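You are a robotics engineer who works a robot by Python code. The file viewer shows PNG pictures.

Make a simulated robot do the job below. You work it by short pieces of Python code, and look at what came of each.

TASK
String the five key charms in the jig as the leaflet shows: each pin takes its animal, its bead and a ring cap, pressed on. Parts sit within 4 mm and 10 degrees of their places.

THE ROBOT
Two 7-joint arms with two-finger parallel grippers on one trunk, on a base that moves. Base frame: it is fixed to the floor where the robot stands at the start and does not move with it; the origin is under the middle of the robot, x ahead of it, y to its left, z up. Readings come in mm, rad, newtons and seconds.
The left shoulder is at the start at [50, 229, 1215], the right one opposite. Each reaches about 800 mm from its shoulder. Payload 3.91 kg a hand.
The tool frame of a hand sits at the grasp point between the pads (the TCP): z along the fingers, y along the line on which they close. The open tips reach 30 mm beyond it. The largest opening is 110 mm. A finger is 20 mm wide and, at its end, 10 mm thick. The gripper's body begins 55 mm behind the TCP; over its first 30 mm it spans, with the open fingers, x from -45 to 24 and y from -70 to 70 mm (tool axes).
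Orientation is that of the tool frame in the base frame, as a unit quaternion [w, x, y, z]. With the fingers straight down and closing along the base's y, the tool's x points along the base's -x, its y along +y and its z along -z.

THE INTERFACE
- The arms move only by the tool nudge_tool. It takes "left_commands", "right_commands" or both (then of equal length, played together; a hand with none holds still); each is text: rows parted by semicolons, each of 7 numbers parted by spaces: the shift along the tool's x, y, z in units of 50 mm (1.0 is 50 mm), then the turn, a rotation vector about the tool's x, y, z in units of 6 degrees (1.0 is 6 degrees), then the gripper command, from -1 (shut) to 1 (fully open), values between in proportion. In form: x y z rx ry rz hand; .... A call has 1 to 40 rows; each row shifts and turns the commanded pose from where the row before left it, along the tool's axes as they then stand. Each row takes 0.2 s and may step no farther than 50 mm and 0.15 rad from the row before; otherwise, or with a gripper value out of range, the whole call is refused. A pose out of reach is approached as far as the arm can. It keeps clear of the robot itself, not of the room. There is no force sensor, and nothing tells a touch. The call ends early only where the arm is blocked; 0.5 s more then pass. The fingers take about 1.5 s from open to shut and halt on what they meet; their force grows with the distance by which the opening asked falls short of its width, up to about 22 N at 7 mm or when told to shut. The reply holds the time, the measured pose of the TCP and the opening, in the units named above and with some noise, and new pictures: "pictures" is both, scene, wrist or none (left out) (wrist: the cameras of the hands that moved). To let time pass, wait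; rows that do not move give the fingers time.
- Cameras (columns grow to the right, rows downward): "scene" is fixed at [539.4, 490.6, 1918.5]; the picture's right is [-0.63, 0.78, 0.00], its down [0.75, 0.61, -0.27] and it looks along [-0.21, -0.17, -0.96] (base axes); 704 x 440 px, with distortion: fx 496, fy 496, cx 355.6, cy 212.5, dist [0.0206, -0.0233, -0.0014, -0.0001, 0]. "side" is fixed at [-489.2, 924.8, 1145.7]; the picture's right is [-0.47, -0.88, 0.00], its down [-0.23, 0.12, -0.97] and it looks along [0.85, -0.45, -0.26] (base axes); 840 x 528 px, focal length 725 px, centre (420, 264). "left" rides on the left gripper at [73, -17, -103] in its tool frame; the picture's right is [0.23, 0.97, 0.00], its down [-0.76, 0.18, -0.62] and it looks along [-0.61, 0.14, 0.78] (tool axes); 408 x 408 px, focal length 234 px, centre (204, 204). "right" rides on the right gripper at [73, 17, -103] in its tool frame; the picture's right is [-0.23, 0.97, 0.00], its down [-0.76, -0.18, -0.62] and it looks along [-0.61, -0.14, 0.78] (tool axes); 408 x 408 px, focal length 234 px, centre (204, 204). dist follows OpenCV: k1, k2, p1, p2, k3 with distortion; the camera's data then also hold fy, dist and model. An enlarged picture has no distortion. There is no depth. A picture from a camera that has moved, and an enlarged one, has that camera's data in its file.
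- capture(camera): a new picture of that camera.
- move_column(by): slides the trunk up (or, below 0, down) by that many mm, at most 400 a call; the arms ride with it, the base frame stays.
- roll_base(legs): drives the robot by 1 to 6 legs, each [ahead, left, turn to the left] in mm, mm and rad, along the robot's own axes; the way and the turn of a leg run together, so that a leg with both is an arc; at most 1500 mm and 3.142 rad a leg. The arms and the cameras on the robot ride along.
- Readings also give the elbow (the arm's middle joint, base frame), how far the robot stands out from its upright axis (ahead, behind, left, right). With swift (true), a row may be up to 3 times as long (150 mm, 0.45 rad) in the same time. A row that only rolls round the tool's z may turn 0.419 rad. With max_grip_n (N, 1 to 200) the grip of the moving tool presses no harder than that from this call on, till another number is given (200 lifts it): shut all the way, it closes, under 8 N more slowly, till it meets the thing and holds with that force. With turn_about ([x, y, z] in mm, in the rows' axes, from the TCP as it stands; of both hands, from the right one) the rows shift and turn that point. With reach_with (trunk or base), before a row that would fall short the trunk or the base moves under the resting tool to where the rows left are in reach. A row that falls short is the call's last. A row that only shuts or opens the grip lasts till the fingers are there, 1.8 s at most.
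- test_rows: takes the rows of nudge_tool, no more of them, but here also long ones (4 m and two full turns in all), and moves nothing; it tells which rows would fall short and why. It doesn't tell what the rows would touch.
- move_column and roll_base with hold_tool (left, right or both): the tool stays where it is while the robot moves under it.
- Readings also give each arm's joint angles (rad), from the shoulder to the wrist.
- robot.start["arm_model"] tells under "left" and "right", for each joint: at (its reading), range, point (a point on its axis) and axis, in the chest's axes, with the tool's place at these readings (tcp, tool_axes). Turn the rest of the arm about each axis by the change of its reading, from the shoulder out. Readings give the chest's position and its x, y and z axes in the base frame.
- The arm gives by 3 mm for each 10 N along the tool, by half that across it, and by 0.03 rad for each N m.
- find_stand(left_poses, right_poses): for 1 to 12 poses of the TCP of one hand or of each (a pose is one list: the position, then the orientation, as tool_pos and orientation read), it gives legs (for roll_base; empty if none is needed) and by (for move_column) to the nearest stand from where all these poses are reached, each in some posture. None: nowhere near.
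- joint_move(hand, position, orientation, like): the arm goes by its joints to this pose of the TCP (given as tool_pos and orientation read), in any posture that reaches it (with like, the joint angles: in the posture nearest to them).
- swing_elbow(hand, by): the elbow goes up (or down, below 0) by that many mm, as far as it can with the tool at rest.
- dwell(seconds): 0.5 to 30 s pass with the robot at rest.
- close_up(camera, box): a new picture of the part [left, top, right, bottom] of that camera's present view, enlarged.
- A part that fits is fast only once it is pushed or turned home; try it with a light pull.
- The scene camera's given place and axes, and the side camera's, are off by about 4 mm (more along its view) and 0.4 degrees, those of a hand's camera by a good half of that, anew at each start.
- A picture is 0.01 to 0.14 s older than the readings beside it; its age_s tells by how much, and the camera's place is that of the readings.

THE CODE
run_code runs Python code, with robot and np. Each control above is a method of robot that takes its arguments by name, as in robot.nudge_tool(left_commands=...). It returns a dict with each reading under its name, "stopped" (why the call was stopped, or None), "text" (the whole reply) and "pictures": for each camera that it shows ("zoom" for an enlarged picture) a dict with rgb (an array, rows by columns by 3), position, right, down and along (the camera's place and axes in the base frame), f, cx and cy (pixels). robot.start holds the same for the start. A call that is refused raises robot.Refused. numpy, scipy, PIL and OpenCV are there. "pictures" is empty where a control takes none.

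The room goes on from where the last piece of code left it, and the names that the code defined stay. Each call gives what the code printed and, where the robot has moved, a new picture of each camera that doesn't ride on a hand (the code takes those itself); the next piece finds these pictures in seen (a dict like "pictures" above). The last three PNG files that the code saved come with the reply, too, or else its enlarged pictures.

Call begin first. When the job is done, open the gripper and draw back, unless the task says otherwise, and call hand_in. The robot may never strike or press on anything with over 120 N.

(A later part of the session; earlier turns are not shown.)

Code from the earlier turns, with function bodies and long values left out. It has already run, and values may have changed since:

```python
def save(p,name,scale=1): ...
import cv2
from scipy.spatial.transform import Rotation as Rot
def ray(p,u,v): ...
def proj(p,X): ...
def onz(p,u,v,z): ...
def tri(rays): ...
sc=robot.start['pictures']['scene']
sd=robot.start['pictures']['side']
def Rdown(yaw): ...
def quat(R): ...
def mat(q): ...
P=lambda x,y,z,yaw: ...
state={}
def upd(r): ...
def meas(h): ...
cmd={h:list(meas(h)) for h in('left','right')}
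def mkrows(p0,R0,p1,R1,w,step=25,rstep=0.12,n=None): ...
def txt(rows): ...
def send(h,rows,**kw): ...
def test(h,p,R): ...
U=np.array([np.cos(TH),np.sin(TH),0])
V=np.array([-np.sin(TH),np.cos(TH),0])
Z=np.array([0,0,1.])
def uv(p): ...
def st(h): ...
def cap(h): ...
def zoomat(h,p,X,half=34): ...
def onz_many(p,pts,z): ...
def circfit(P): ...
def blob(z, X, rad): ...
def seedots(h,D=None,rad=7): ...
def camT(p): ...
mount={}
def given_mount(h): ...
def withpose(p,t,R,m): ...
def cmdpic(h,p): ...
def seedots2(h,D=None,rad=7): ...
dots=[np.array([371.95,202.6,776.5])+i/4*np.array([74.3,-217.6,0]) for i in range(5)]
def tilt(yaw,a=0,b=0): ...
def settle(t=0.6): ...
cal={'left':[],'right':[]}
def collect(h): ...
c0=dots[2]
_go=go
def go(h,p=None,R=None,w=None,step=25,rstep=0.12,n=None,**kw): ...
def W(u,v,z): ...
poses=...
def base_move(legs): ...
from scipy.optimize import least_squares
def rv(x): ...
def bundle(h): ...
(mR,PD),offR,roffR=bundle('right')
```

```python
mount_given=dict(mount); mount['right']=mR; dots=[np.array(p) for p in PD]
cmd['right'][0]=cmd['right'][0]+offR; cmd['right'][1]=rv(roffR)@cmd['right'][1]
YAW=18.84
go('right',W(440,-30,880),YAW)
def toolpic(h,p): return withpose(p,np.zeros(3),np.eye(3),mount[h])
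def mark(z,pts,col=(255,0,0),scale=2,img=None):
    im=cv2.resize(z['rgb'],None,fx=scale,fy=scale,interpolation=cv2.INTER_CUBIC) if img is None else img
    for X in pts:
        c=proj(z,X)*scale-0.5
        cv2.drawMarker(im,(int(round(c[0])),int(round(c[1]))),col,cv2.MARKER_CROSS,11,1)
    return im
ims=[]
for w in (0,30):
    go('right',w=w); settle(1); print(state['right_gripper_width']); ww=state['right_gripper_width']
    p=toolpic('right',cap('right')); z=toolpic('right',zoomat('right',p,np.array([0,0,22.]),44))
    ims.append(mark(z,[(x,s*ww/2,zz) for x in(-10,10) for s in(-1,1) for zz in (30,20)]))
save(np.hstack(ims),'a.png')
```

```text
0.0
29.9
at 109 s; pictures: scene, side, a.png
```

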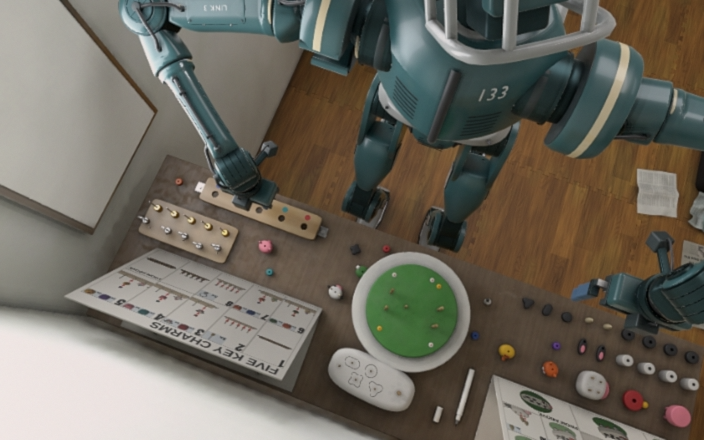

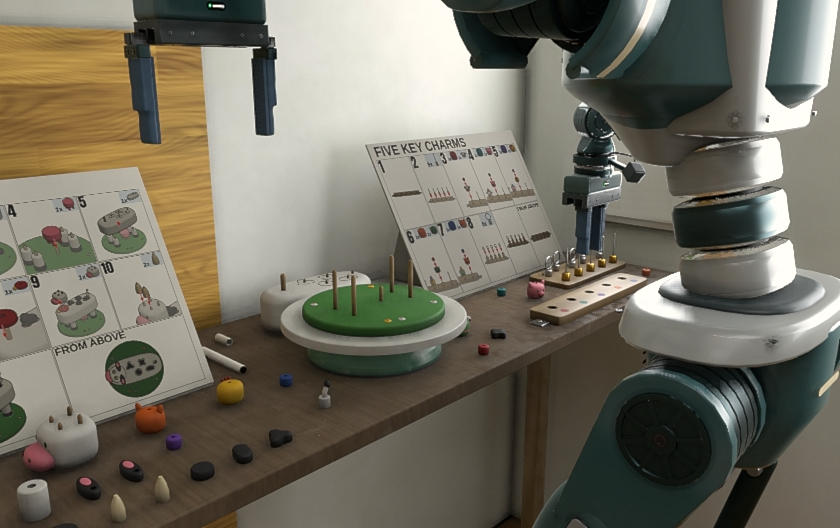

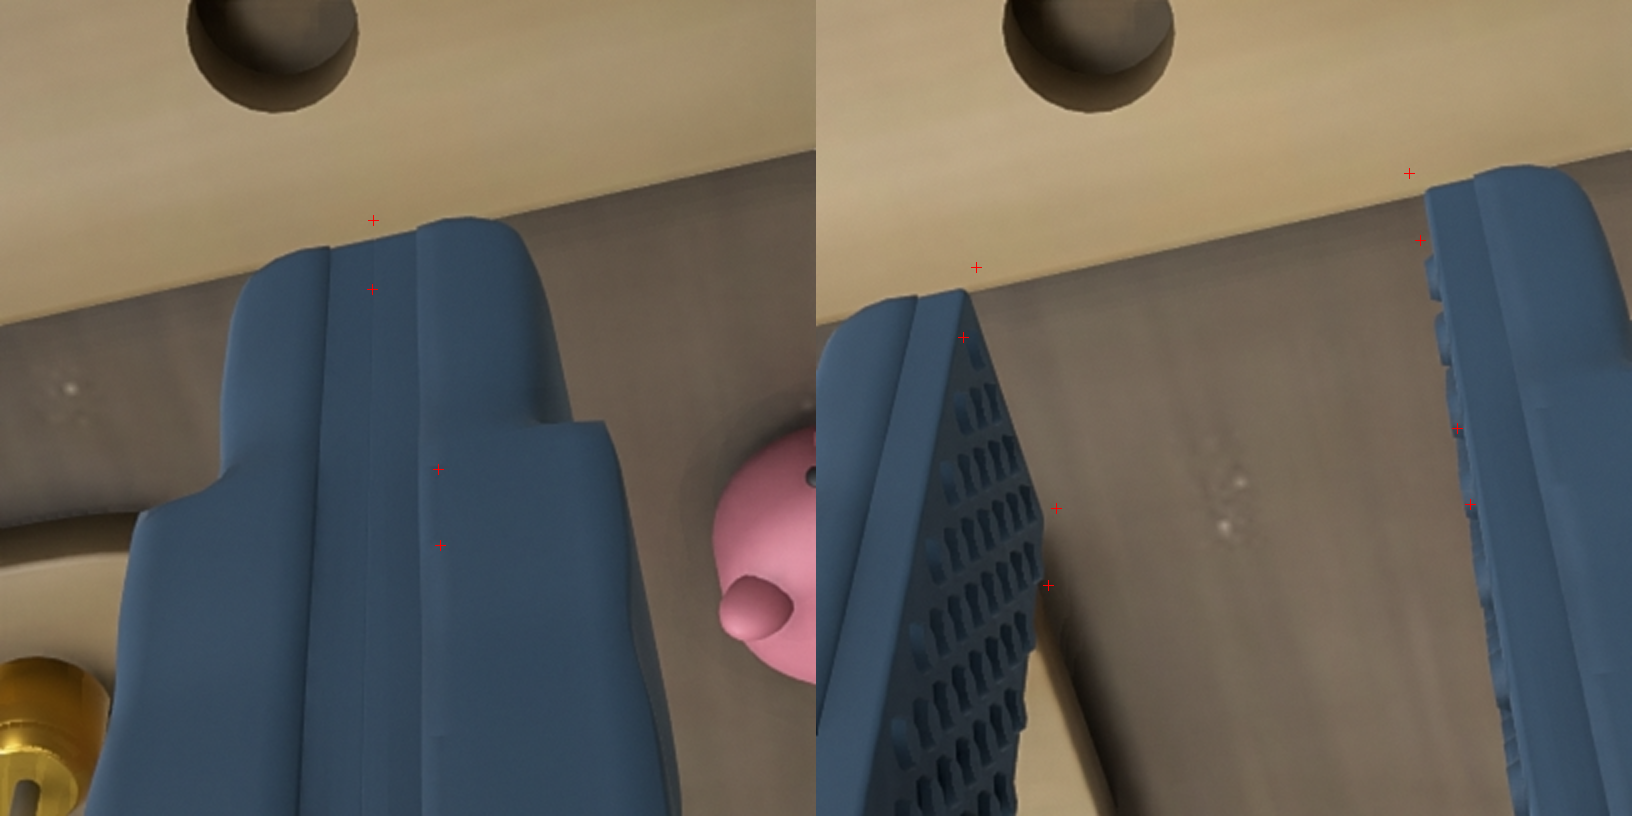

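```python
def getdots(h,t,R,idx=range(5),rad=6.9):
    p=withpose(cap(h),t,R,mount[h]); obs={}
    for i in idx:
        X=dots[i]; c=proj(p,X)
        if (X-p['position'])@p['along']<20 or not(16<c[0]<392 and 16<c[1]<225): continue
        z=withpose(zoomat(h,p,X),t,R,mount[h]); ct=blob(z,X,rad)
        if ct is None or len(ct)<30: continue
        cc,r,s=circfit(onz_many(z,ct,X[2]))
        if s>0.12 or abs(r-rad)>0.4: continue
        d=np.array([*cc,X[2]])-z['position']; obs[i]=np.array([d@z['right'],d@z['down']])/(d@z['along'])
    return obs
est={}
def prior(h):
    c,C=camT(cap(h)); g=mount_given[h]; Rm=C@g[1].T; tm=c-Rm@g[0]
    tc,Rc=cmd[h]
    return 0.5*(tc+tm), rv(0.5*Rot.from_matrix(Rm@Rc.T).as_rotvec())@Rc
def locate(h='right',wait=0.5,usedots=True):
    if wait: settle(wait)
    t0,R0=prior(h); obs=getdots(h,t0,R0) if usedots else {}
    m=mount[h]
    def res(e):
        t=t0+e[:3]; R=rv(e[3:]/200)@R0; c=t+R@m[0]; C=R@m[1]; r=[]
        for i,o in obs.items():
            q=C.T@(dots[i]-c); r+=list((q[:2]/q[2]-o)/0.0003)
        return np.array(r+list(e[:3]/1.0)+list(e[3:]/200/0.0016))
    s=least_squares(res,np.zeros(6)); e=s.x
    est[h]=(t0+e[:3],rv(e[3:]/200)@R0,len(obs),2*s.cost)
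    return est[h]
def wpic(h,p): return withpose(p,est[h][0],est[h][1],mount[h])
def wzoom(X,half=34,h='right'):
    p=wpic(h,cap(h)); return wpic(h,zoomat(h,p,np.array(X,float),half))
go('right',w=110)
holes=[d+U*22.5 for d in dots]
def holefit(X):
    z=wzoom(X); g=cv2.GaussianBlur(z['rgb'],(0,0),0.8).astype(float)
    pts=[]
    for a in np.linspace(0,2*np.pi,72,endpoint=False):
        rr=np.linspace(6,10.5,91); P=X+np.outer(rr,[np.cos(a),np.sin(a),0]); c=proj(z,P)-0.5
        v=cv2.remap(g[...,0].astype(np.float32),c[:,:1].astype(np.float32),c[:,1:].astype(np.float32),cv2.INTER_LINEAR)[:,0]
        k=np.argmax(np.convolve(np.gradient(v),np.ones(3),'same')); pts.append(P[k])
    return circfit(np.array(pts)),z
HH=[]
for pos in [W(440,20,880),W(440,-90,880)]:
    go('right',pos); print(locate()[2:],est['right'][0]-cmd['right'][0])
    for i in range(5):
        c=proj(wpic('right',cap('right')),holes[i])
        if 30<c[0]<378:
            (cc,r,s),z=holefit(holes[i]); print(i,uv([*cc,0])-uv(dots[i]),r,s)
save(mark(z,[holes[4]-Z*d for d in(0,5,10,15)]),'a.png')
pin_uv=[(521.5,-96-42.3*i) for i in range(5)]
sv=[]
for pos in [W(520,-140,890),W(520,-230,890)]:
    go('right',pos); print(locate()[2:],est['right'][0]-cmd['right'][0]); sv.append(wzoom(pos*[1,1,0]+U*15+Z*800,90))
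save(sv[0],'b.png',2); save(sv[1],'c.png',2)
```

```text
(5, np.float64(0.3349987365420025)) [-0.53 -1.23  0.44]
0 [  22.92   -0.01 -775.95] 8.407726287499184 0.02957098059992231
1 [  22.94    0.02 -775.95] 8.402321855300235 0.03253708052298049
2 [  22.95    0.05 -775.95] 8.39713811879407 0.032324922900148406
3 [  22.95    0.07 -775.95] 8.397974450856688 0.033725815922230014
4 [  22.97    0.07 -775.95] 8.384519646938344 0.04817399813829483
(4, np.float64(0.716821775455479)) [-0.07 -0.2   0.04]
1 [  22.96   -0.03 -775.95] 8.409100266224286 0.026548419037691198
2 [  22.96    0.02 -775.95] 8.405438902930182 0.03111749433148825
3 [  22.97    0.03 -775.95] 8.412844109169761 0.03366629009985057
4 [  22.96    0.03 -775.95] 8.41376705867722 0.03803532395005453
(0, np.float64(0.0)) [-1.02  0.29 -1.03]
(0, np.float64(0.0)) [-1.46  0.02 -0.41]
at 118 s; pictures: scene, side, a.png, b.png, c.png
```

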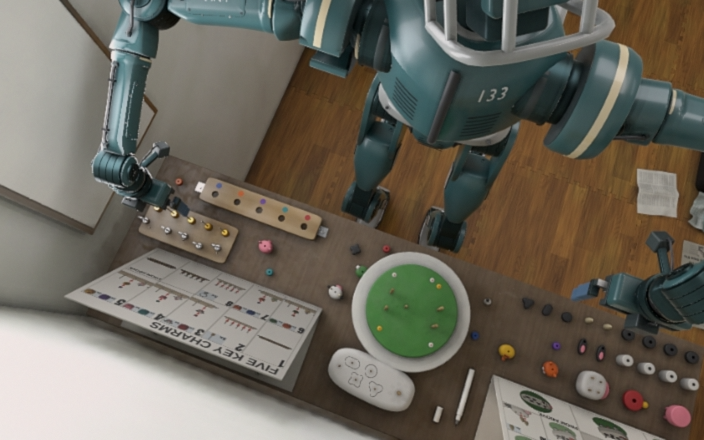

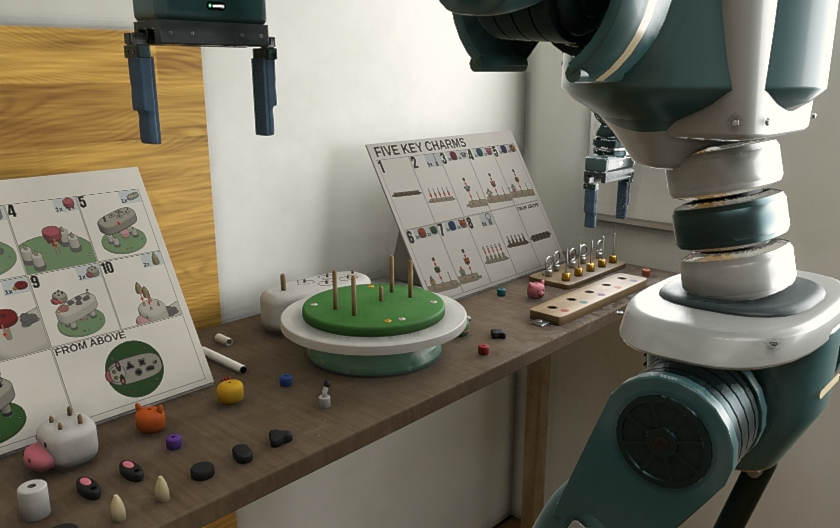

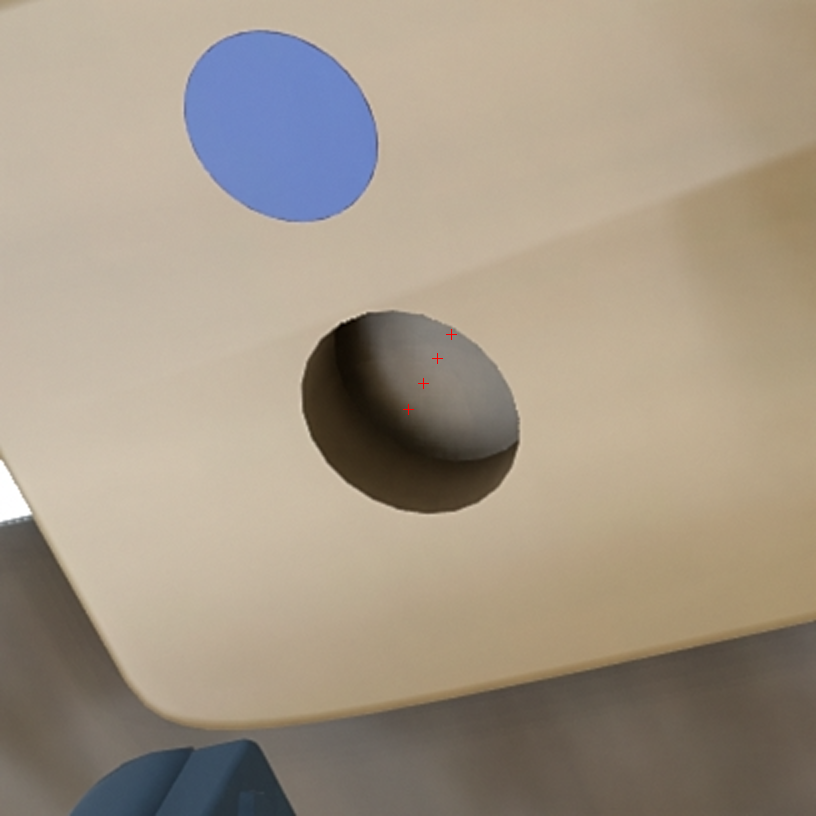

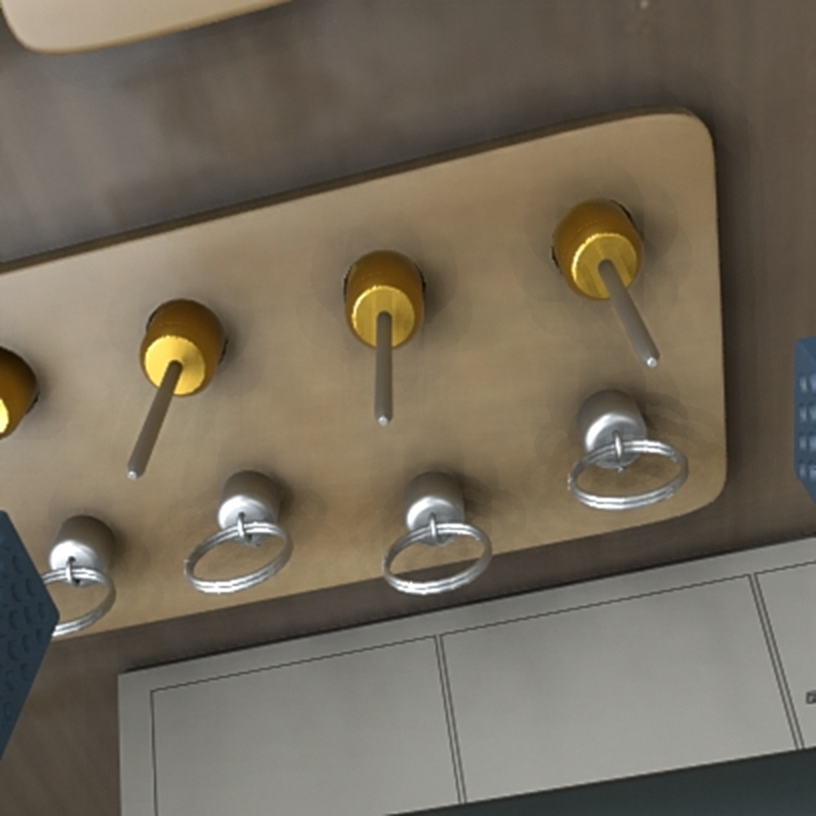

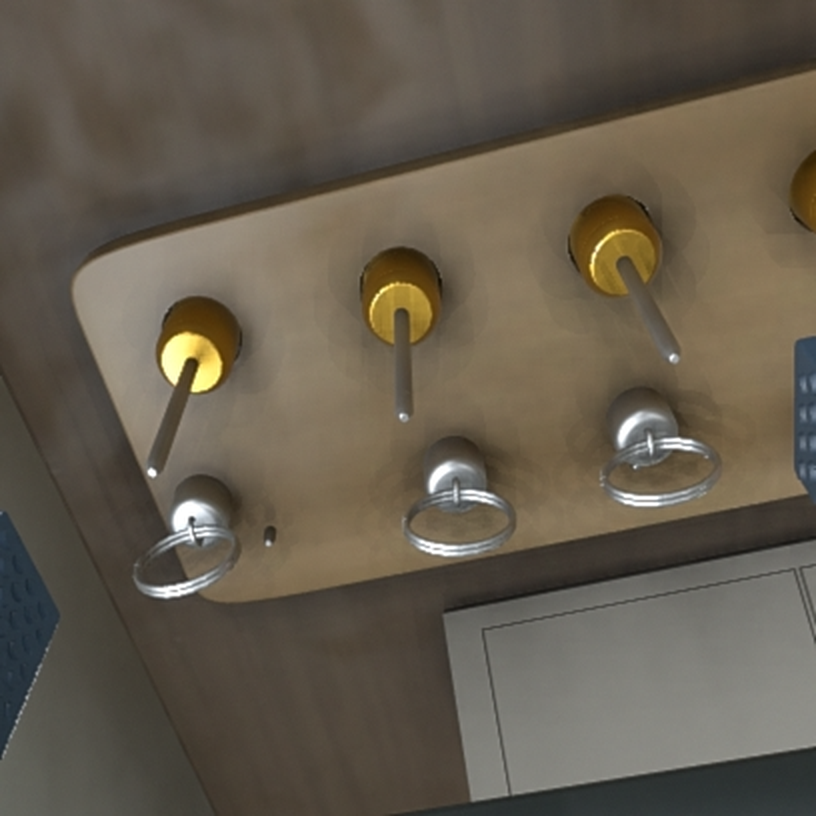

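```python
holes=[d+U*22.95+V*0.02 for d in dots]
print([uv(h_) for h_ in holes])
T=lambda a,b: tri([ray(sv[0],a[0]/2,a[1]/2),ray(sv[1],b[0]/2,b[1]/2)])
for n,a,b in [('tip3',(133,474),(674,357)),('top3',(174,366),(622,261)),('eye3',(241,521),(650,440)),('ringtop3',(243,586),(664,499))]:
    X,e=T(a,b); print(n,uv(X),e)
# side camera measures
zd=robot.close_up(camera='side',box=[535,225,635,290])['pictures']['zoom']; save(zd,'a.png',1.5)
print(zd['f'])
```

```text
[array([441.76,  71.09, 775.95]), array([441.8 ,  13.1 , 775.95]), array([441.84, -44.89, 775.95]), array([ 441.87, -102.88,  775.95]), array([ 441.91, -160.87,  775.95])]
tip3 [ 520.39 -184.71  834.32] [0.07718010370960875, 0.07718010370944811]
top3 [ 520.04 -185.01  788.98] [0.26597275188429154, 0.26597275188420055]
eye3 [ 557.58 -182.9   789.94] [0.3055964567814344, 0.3055964567814399]
ringtop3 [ 564.51 -183.22  804.28] [0.4143764469827854, 0.4143764469827408]
5891.9
at 118 s; pictures: a.png
```

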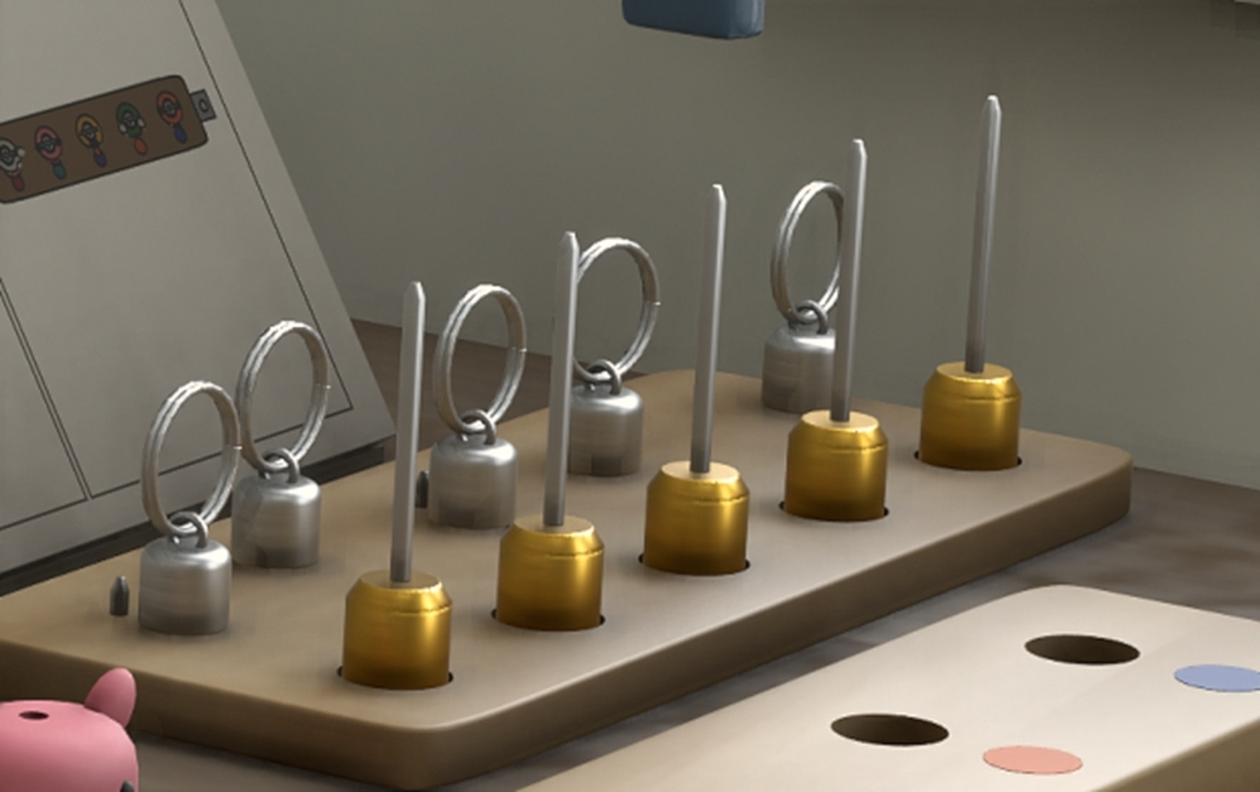

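```python
go('right',W(480,-100,960)); go('right',W(470,150,990))
fix={'side':(np.zeros(3),np.eye(3)),'scene':(np.zeros(3),np.eye(3))}
def fpic(c,p):
    q=dict(p); dt,dR=fix[c]; q['position']=p['position']+dt
    for k in('right','down','along'): q[k]=dR@p[k]
    return q
fixed0={'side':sd,'scene':sc}
def fzoom(c,X,half=None):
    half=half or {'side':44,'scene':36}[c]
    return fpic(c,zoomat(c,fpic(c,fixed0[c]),np.array(X,float),half))
zS=fzoom('side',holes[2]); zC=fzoom('scene',holes[2],44)
save(mark(zS,dots+holes,scale=2),'a.png'); save(mark(zC,dots+holes,scale=2),'b.png')
```

```text
at 126 s; pictures: scene, side, a.png, b.png
```

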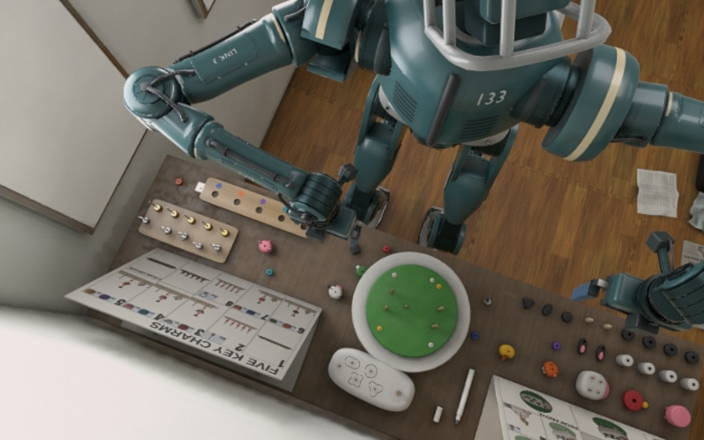

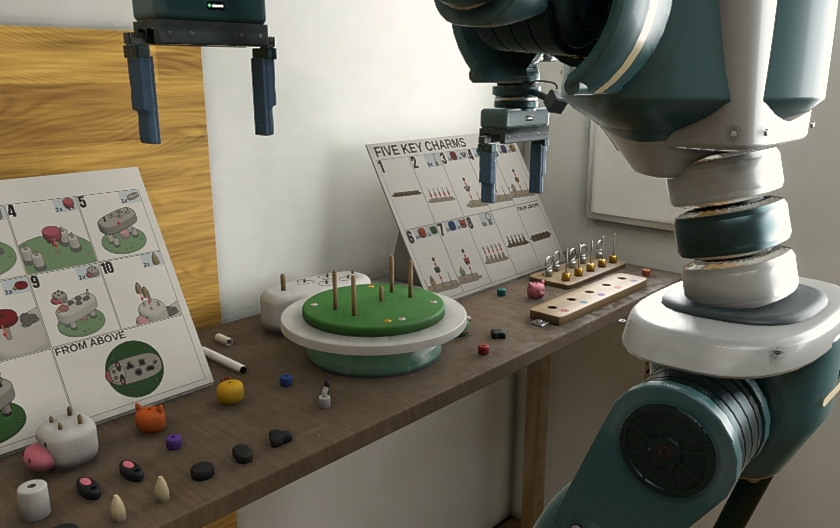

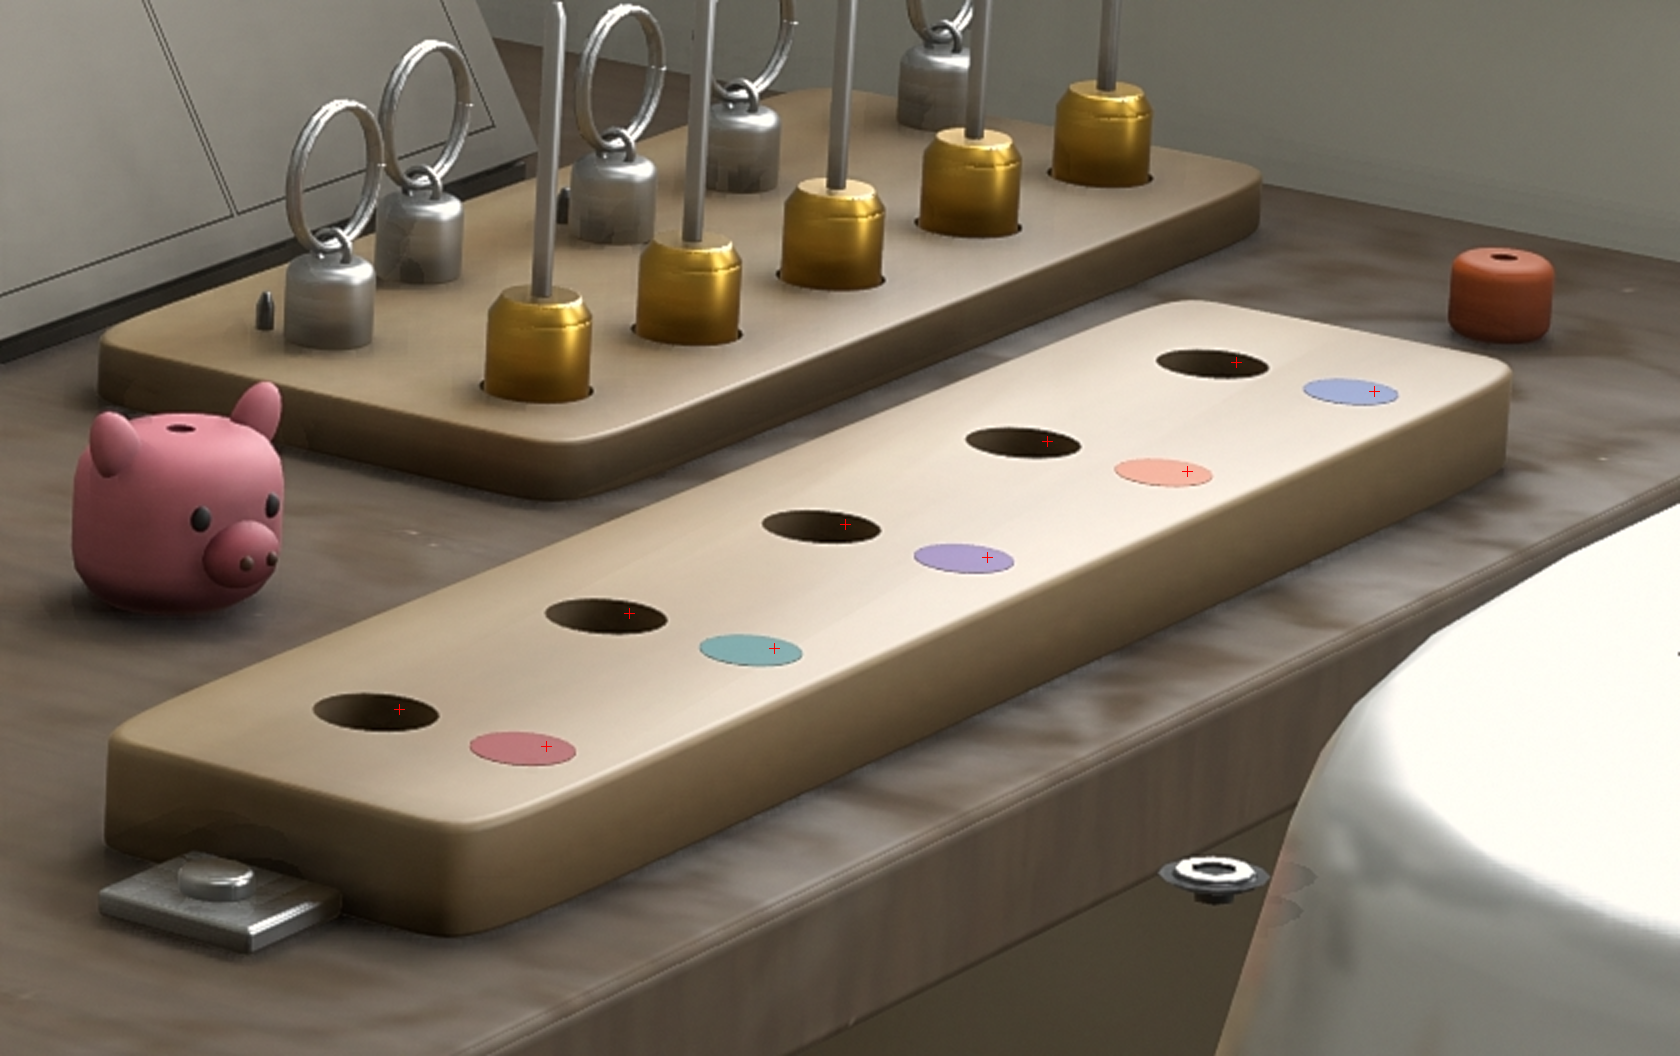

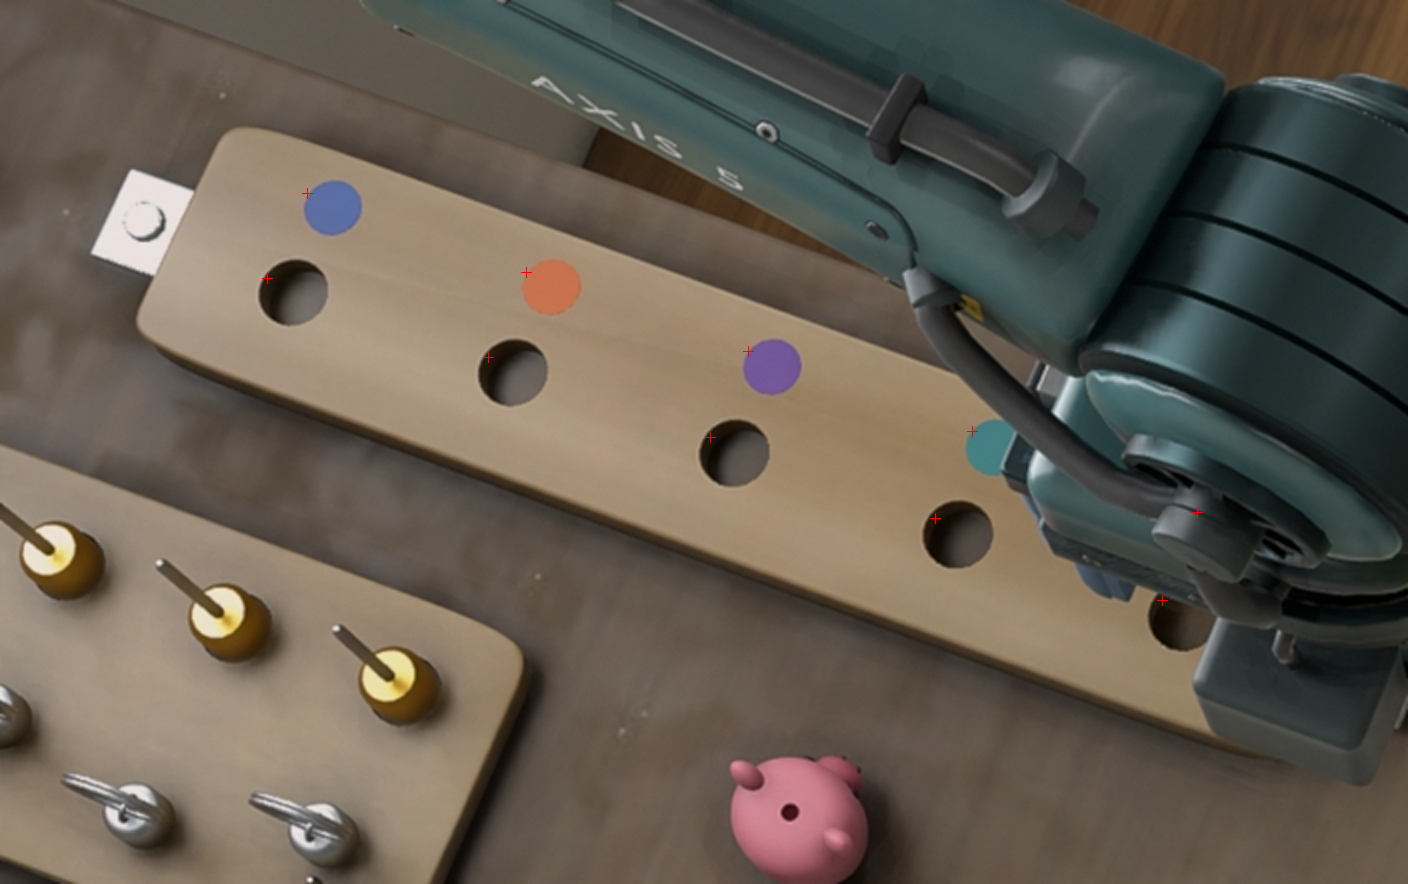

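```python
def blobc(z,c,dark=False):
    im=cv2.GaussianBlur(z['rgb'],(0,0),0.7); lab=cv2.cvtColor(im,cv2.COLOR_RGB2LAB).astype(float)
    x,y=int(c[0]),int(c[1]); H,Wd=lab.shape[:2]; yy,xx=np.mgrid[:H,:Wd]
    big=z['rgb'].shape[1]==840
    ring=(np.abs(np.hypot((xx-x)/(36 if big else 21),(yy-y)/(13 if big else 21))-1)<0.1)
    bg=np.median(lab[ring],0); fg=np.median(lab[y-2:y+3,x-3:x+4].reshape(-1,3),0)
    t=(lab-bg)@(fg-bg)/((fg-bg)@(fg-bg)); n,L=cv2.connectedComponents((t>0.5).astype(np.uint8)); m=L==L[y,x]
    return np.array([xx[m].mean()+0.5,yy[m].mean()+0.5]),m.sum()
def regcam(c,z,pts,guess):
    obs=[blobc(z,np.array(g)/2) for g in guess]; print([o[1] for o in obs])
    def res(x):
        q=dict(z); q['position']=z['position']+x[:3]
        for k in('right','down','along'): q[k]=rv(x[3:]/1000)@z[k]
        return np.r_[((proj(q,np.array(pts))-np.array([o[0] for o in obs]))/0.2).ravel(),x[:3]/5,x[3:]/7]
    s=least_squares(res,np.zeros(6)); print(c,s.x,(s.fun[:-6]*0.2).round(2)); fix[c]=(s.x[:3],rv(s.x[3:]/1000))
regcam('side',zS,dots+holes,[(523,748),(750,650),(964,558),(1163,472),(1350,391),(376,712),(606,616),(821,526),(1023,442),(1212,363)])
regcam('scene',zC,dots[2:]+holes[1:],[(772,367),(552,287),(333,207),(958,535),(735,453),(513,373),(293,292)])
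z=fpic('side',zd)
pinsT=[]
for i,(k,tp,side) in enumerate([(0,(653,362),(416,283)),(0,(384,420),(569,233)),(0,(133,474),(718,186)),(1,(404,417),(858,141)),(1,(152,471),(992,97))]):
    X,e=tri([ray(sv[k],tp[0]/2,tp[1]/2),ray(z,side[0]/1.5,side[1]/1.5)]); print(uv(X),e); pinsT.append(X)
```

```text
[np.int64(730), np.int64(658), np.int64(594), np.int64(546), np.int64(500), np.int64(902), np.int64(804), np.int64(732), np.int64(655), np.int64(592)]
side [-6.15 -0.73  1.45  3.04 -3.11 -0.22] [ 0.06  0.01  0.28  0.14 -0.08  0.   -0.07 -0.03 -0.08 -0.05 -0.17 -0.09 -0.06 -0.03  0.01  0.01  0.03  0.02  0.09  0.03]
[np.int64(629), np.int64(622), np.int64(620), np.int64(927), np.int64(934), np.int64(913), np.int64(875)]
scene [ 2.24 -0.67  1.64 -3.89  2.67  4.81] [-0.1  -0.06 -0.06 -0.07 -0.09 -0.09  0.12  0.08 -0.05 -0.01 -0.05  0.03  0.23  0.11]
[522.13 -97.45 831.41] [0.18527575940912422, 0.18527575940923732]
[ 522.22 -141.53  831.42] [0.33314864887585277, 0.3331486488758003]
[ 522.09 -185.75  831.4 ] [0.28452672059134076, 0.2845267205913934]
[ 521.82 -228.42  831.69] [0.02579484974596497, 0.025794849746082597]
[ 521.92 -272.6   831.69] [0.2086706821104397, 0.20867068211062242]
at 126 s; pictures: none, as the robot has not moved
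```

```python
def onvert(z,u,v,X):
    o,d=ray(z,u,v); P,e=tri([(o,d),(np.array(X,float),Z)]); return P[2],e[0]*2
z=fpic('side',zd)
print('brass top',onvert(z,400/1.5,579/1.5,pinsT[0]),'tray',onvert(z,395/1.5,676/1.5,pinsT[0]))
z=fpic('side',zS) if False else None
a=fzoom('side',[720,-138,832],44); b=fzoom('scene',[720,-138,832],36)
save(np.vstack([mark(a,[W(637,v,832) for v in(-340,-350,-360,-370)],scale=1)[100:428,70:774],mark(b,[W(637,v,832) for v in(-340,-350,-360,-370)],scale=1)]),'a.png',1.4)
```

```text
brass top (np.float64(785.0203258041191), 0.37704504825577534) tray (np.float64(769.6110839458032), 0.41068258672634605)
at 126 s; pictures: a.png
```

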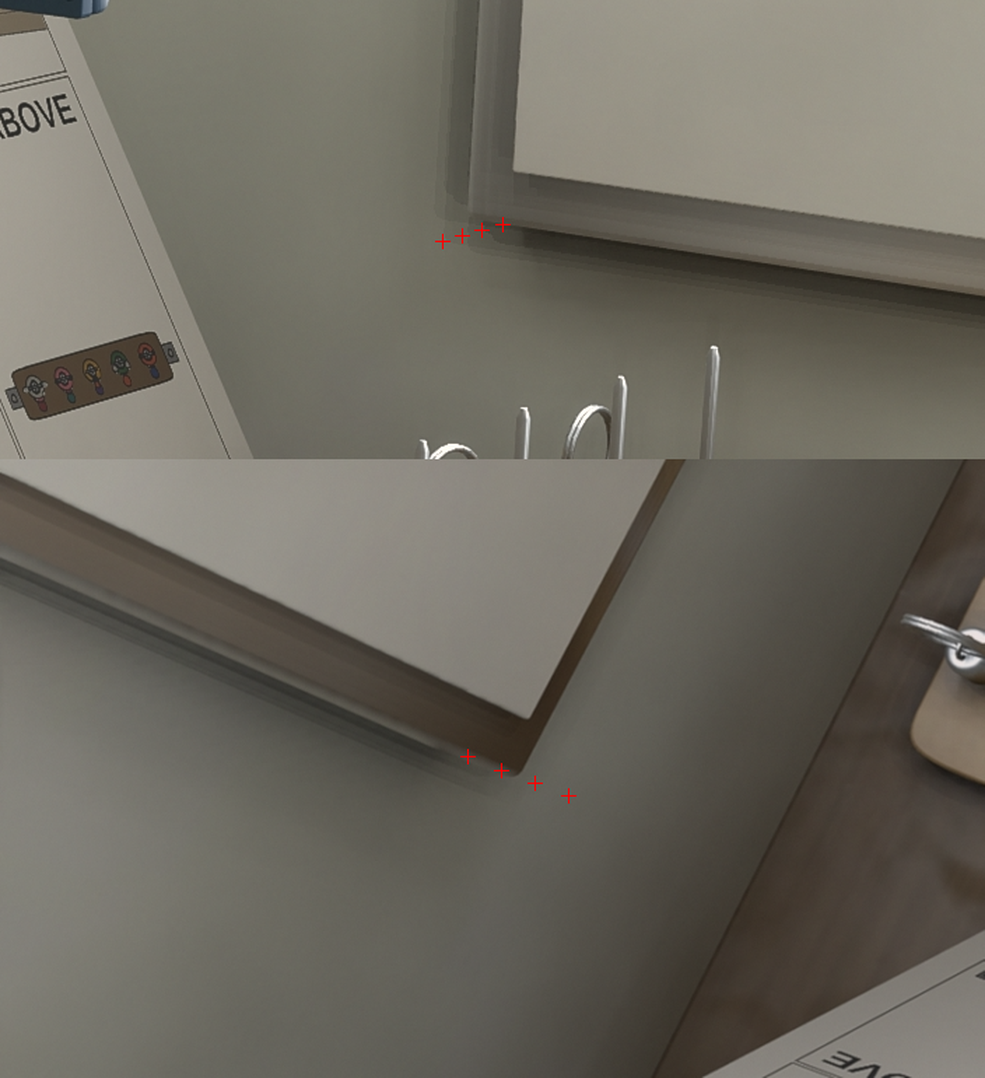

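```python
X,e=tri([ray(a,513/1.4+70,172/1.4+100),ray(b,529/1.4,719/1.4-328)]); print('board corner',uv(X),e)
TABLE=760.0
H='right'
def fine(target,R=None,tol=0.25,tolz=0.6,iters=6,usedots=True,verbose=False):
    # servo the estimated TCP to target
    target=np.array(target,float)
    for i in range(iters):
        t,Re,n,c=locate(H,usedots=usedots); e=target-t
        if verbose: print('  fine',uv(e),n,round(float(c),1))
        if np.hypot(*e[:2])<tol and abs(e[2])<tolz: break
        if i<iters-1: go(H,cmd[H][0]+e*0.85)
    return uv(e),n
pinsT=[W(522.0,-97.4-43.85*i,831.4) for i in range(5)]
go(H,W(500,0,960),YAW); go(H,pinsT[0]*[1,1,0]+Z*880,w=28); locate(); 
go(H,pinsT[0]*[1,1,0]+Z*830); locate(); st(H)
z=wzoom(pinsT[0]-Z*35,55); save(mark(z,[pinsT[0],pinsT[0]-Z*46.4]),'a.png')
```

```text
board corner [ 623.03 -349.08  850.56] [0.1991288233880389, 0.19912882338802038]
right pos [525.7  76.9 833.4] err [0.16 0.88 3.4 ] rot err deg [ 0.06  0.36 -0.2 ] w 28.0 elbow uv [ 296.96 -225.85 1174.4 ] q [1.253, 1.211, -1.813, 1.733, 1.358, -1.065, 0.581] chest [31.3, 316.7, 1217.6]
at 133 s; pictures: scene, side, a.png
```

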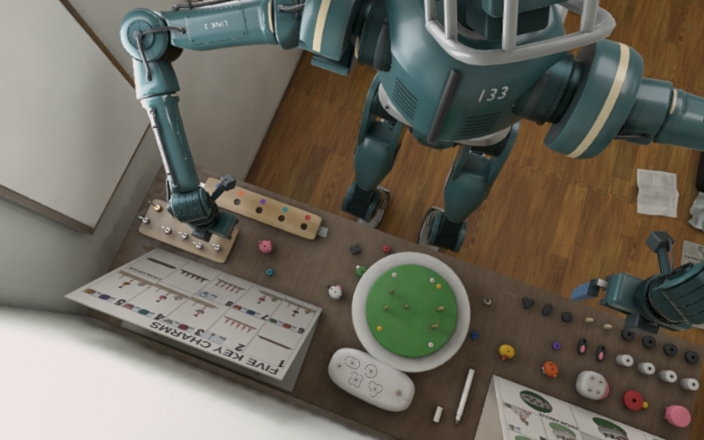

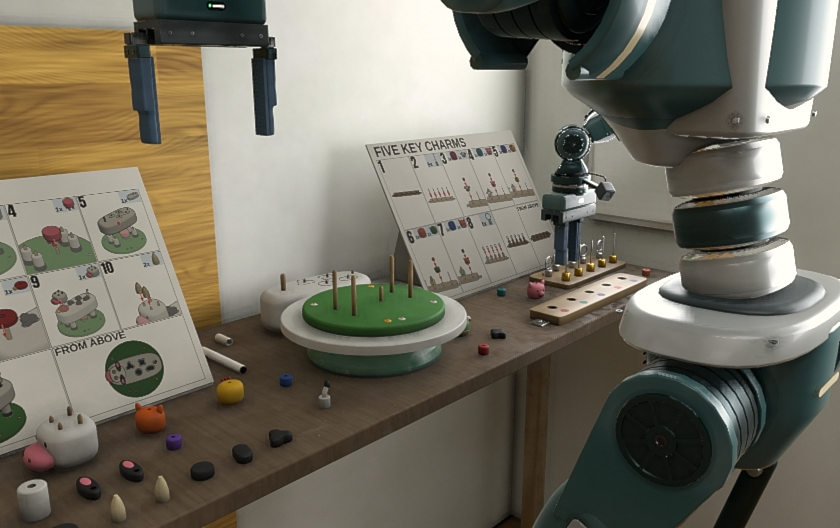

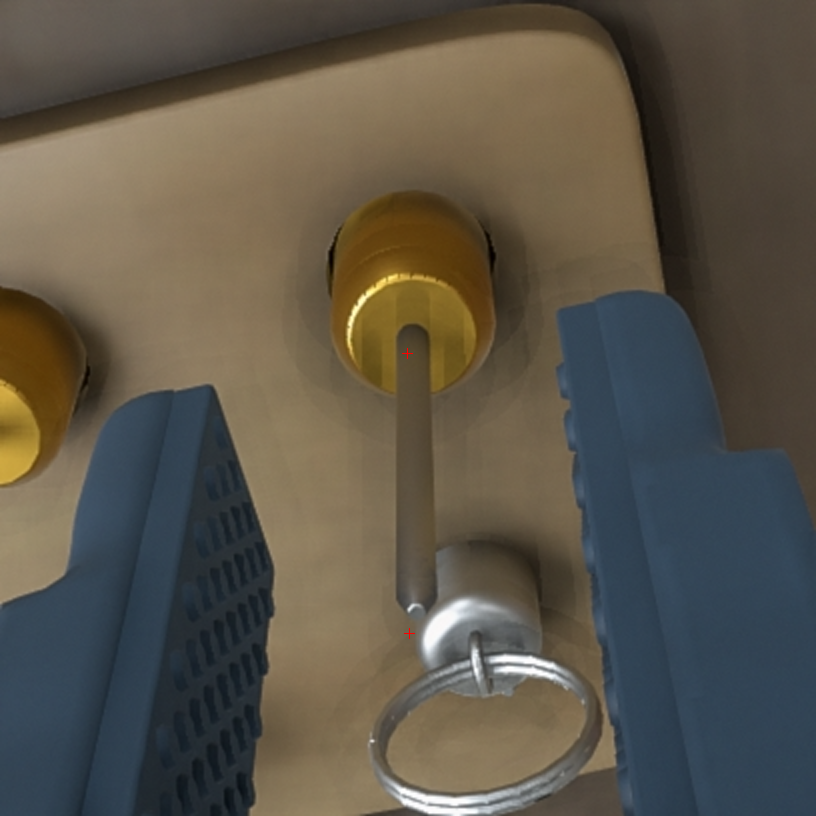

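```python
def pinfit(tip_px,top_px,z,L=46.4):
    # vertical needle seen from hand cam -> top-face centre, in z's frame (world)
    o,d1=ray(z,*tip_px); o,d2=ray(z,*top_px)
    A=np.c_[d1,-d2]; s=np.linalg.lstsq(A,Z*L,rcond=None)[0]
    return o+d2*s[1], np.linalg.norm(A@s-Z*L)
X,e=pinfit((415/2,611/2),(412/2,337/2),z); print(uv(X),e,'est',uv(est[H][0]))
print(uv(onz(z,412/2,337/2,785)),uv(onz(z,415/2,611/2,831.4)))
for k in range(2): settle(1); st(H)
a=fzoom('side',pinsT[0]-Z*25)
def tipmarks(w=None):
    t,R=est[H][:2]; w=state[H+'_gripper_width'] if w is None else w
    return [t+R@np.array([x,s*(w/2+1),28.6]) for x in(-9.5,9.5) for s in(-1,1)]
def crop(z,X,hw,hh,scale,pts=()):
    im=mark(z,pts,scale=scale); c=(proj(z,np.array(X,float))*scale).astype(int)
    x0=int(np.clip(c[0]-hw,0,max(0,im.shape[1]-2*hw))); y0=int(np.clip(c[1]-hh,0,max(0,im.shape[0]-2*hh)))
    return im[y0:y0+2*hh,x0:x0+2*hw],(x0,y0)
save(crop(a,pinsT[0]-Z*25,300,300,3,tipmarks())[0],'a.png')
```

```text
[521.34 -96.76 783.19] 0.02548844403622346 est [522.07 -97.45 831.19]
[520.51 -96.58 785.  ] [520.14 -96.53 831.4 ]
right pos [525.6  77.  833.4] err [0.06 0.98 3.4 ] rot err deg [ 0.06  0.36 -0.2 ] w 28.0 elbow uv [ 296.96 -225.85 1174.4 ] q [1.253, 1.211, -1.813, 1.733, 1.358, -1.065, 0.581] chest [31.3, 316.7, 1217.6]
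right pos [525.6  77.  833.4] err [0.06 0.98 3.4 ] rot err deg [ 0.06  0.36 -0.2 ] w 28.0 elbow uv [ 296.96 -225.85 1174.4 ] q [1.253, 1.211, -1.813, 1.733, 1.358, -1.065, 0.581] chest [31.3, 316.7, 1217.6]
at 135 s; pictures: scene, side, a.png
```

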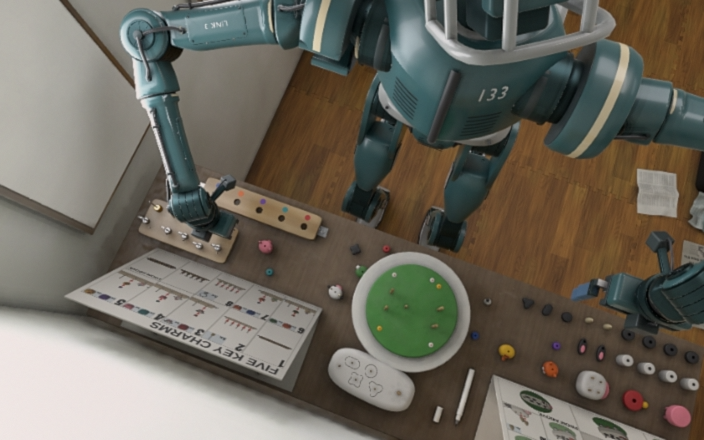

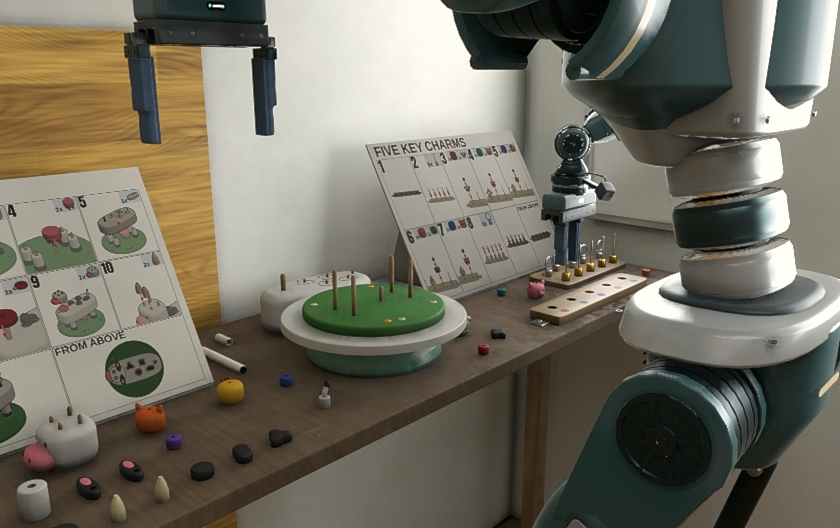

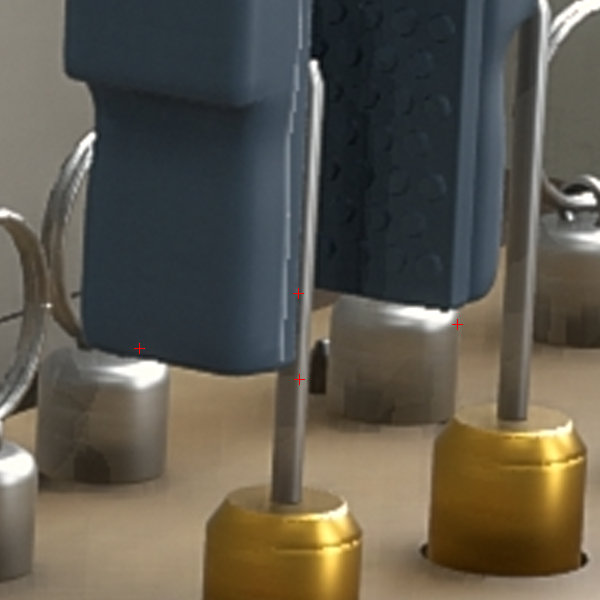

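```python
last={'right':(cmd['right'][0].copy(),cmd['right'][1].copy(),4.0)}
def locate(h='right',wait=0.5,usedots=True):
    if wait: settle(wait)
    c,C=camT(cap(h)); g=mount_given[h]; Rm=C@g[1].T; tm=c-Rm@g[0]
    tc,Rc=cmd[h]; lp,lR,var=last[h]
    d=np.linalg.norm(tc-lp); ang=np.linalg.norm(Rot.from_matrix(Rc@lR.T).as_rotvec())
    moved=d>1e-6 or ang>1e-6
    var=var+(0.45**2+(0.025*d)**2+(2*ang)**2 if moved else 0.01)
    K=var/(var+0.7**2) if moved else 0.0
    t0=tc+K*(tm-tc); var=var*(1-K)
    KR=min(0.7,0.25+d/200+ang) if moved else 0
    R0=rv(KR*Rot.from_matrix(Rm@Rc.T).as_rotvec())@Rc
    obs=getdots(h,t0,R0) if usedots else {}
    m=mount[h]
    def res(e):
        t=t0+e[:3]; R=rv(e[3:]/200)@R0; c=t+R@m[0]; C=R@m[1]; r=[]
        for i,o in obs.items():
            q=C.T@(dots[i]-c); r+=list((q[:2]/q[2]-o)/0.0003)
        return np.array(r+list(e[:3]/0.8)+list(e[3:]/200/0.0016))
    s=least_squares(res,np.zeros(6)); e=s.x
    est[h]=(t0+e[:3],rv(e[3:]/200)@R0,len(obs),round(float(2*s.cost),1))
    if len(obs)>=2: var=0.2**2
    cmd[h]=[est[h][0].copy(),est[h][1].copy()]; last[h]=(cmd[h][0].copy(),cmd[h][1].copy(),var)
    return est[h]
def fine(target,R=None,tol=0.25,tolz=0.6,iters=6,usedots=True,verbose=False):
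    target=np.array(target,float)
    for i in range(iters):
        t,Re,n,c=locate(H,usedots=usedots); e=target-t
        if verbose: print('  fine',uv(e),n,c)
        if np.hypot(*e[:2])<tol and abs(e[2])<tolz: break
        if i<iters-1: go(H,t+e*0.85,R if i==0 else None)
    return uv(e),n
def down(dz,step=4,**kw): return go(H,cmd[H][0]-Z*dz,step=step,**kw)
def up(dz,step=8,**kw): return go(H,cmd[H][0]+Z*dz,step=step,**kw)
cmd[H][0]=cmd[H][0]+Z*2.9; last[H]=(cmd[H][0].copy(),cmd[H][1].copy(),0.3)
go(H,W(521.4,-96.8,812),YAW,step=6); locate(); go(H,W(521.4,-96.8,804.5),step=4); locate(); print(uv(est[H][0]))
z1=wzoom(pinsT[0]-Z*35,55)
go(H,w=0,max_grip_n=15); settle(0.8); print(state['right_gripper_width'])
z2=wzoom(pinsT[0]-Z*35,55)
up(25,step=3); locate(); st(H)
z3=wzoom(pinsT[0]-Z*10,55)
save(np.hstack([z1['rgb'],z2['rgb'],z3['rgb']]),'a.png')
a=fzoom('side',pinsT[0]-Z*25)
save(crop(a,pinsT[0]-Z*35,300,300,3,tipmarks())[0],'b.png')
```

```text
[521.9  -96.49 804.31]
14.7
right pos [524.2  76.8 829.4] err [-0.7   0.78 -0.23] rot err deg [0.08 0.16 0.07] w 14.7 elbow uv [ 297.03 -224.39 1175.  ] q [1.272, 1.208, -1.847, 1.733, 1.36, -1.049, 0.588] chest [32.6, 315.8, 1217.2]
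at 142 s; pictures: scene, side, a.png, b.png
```

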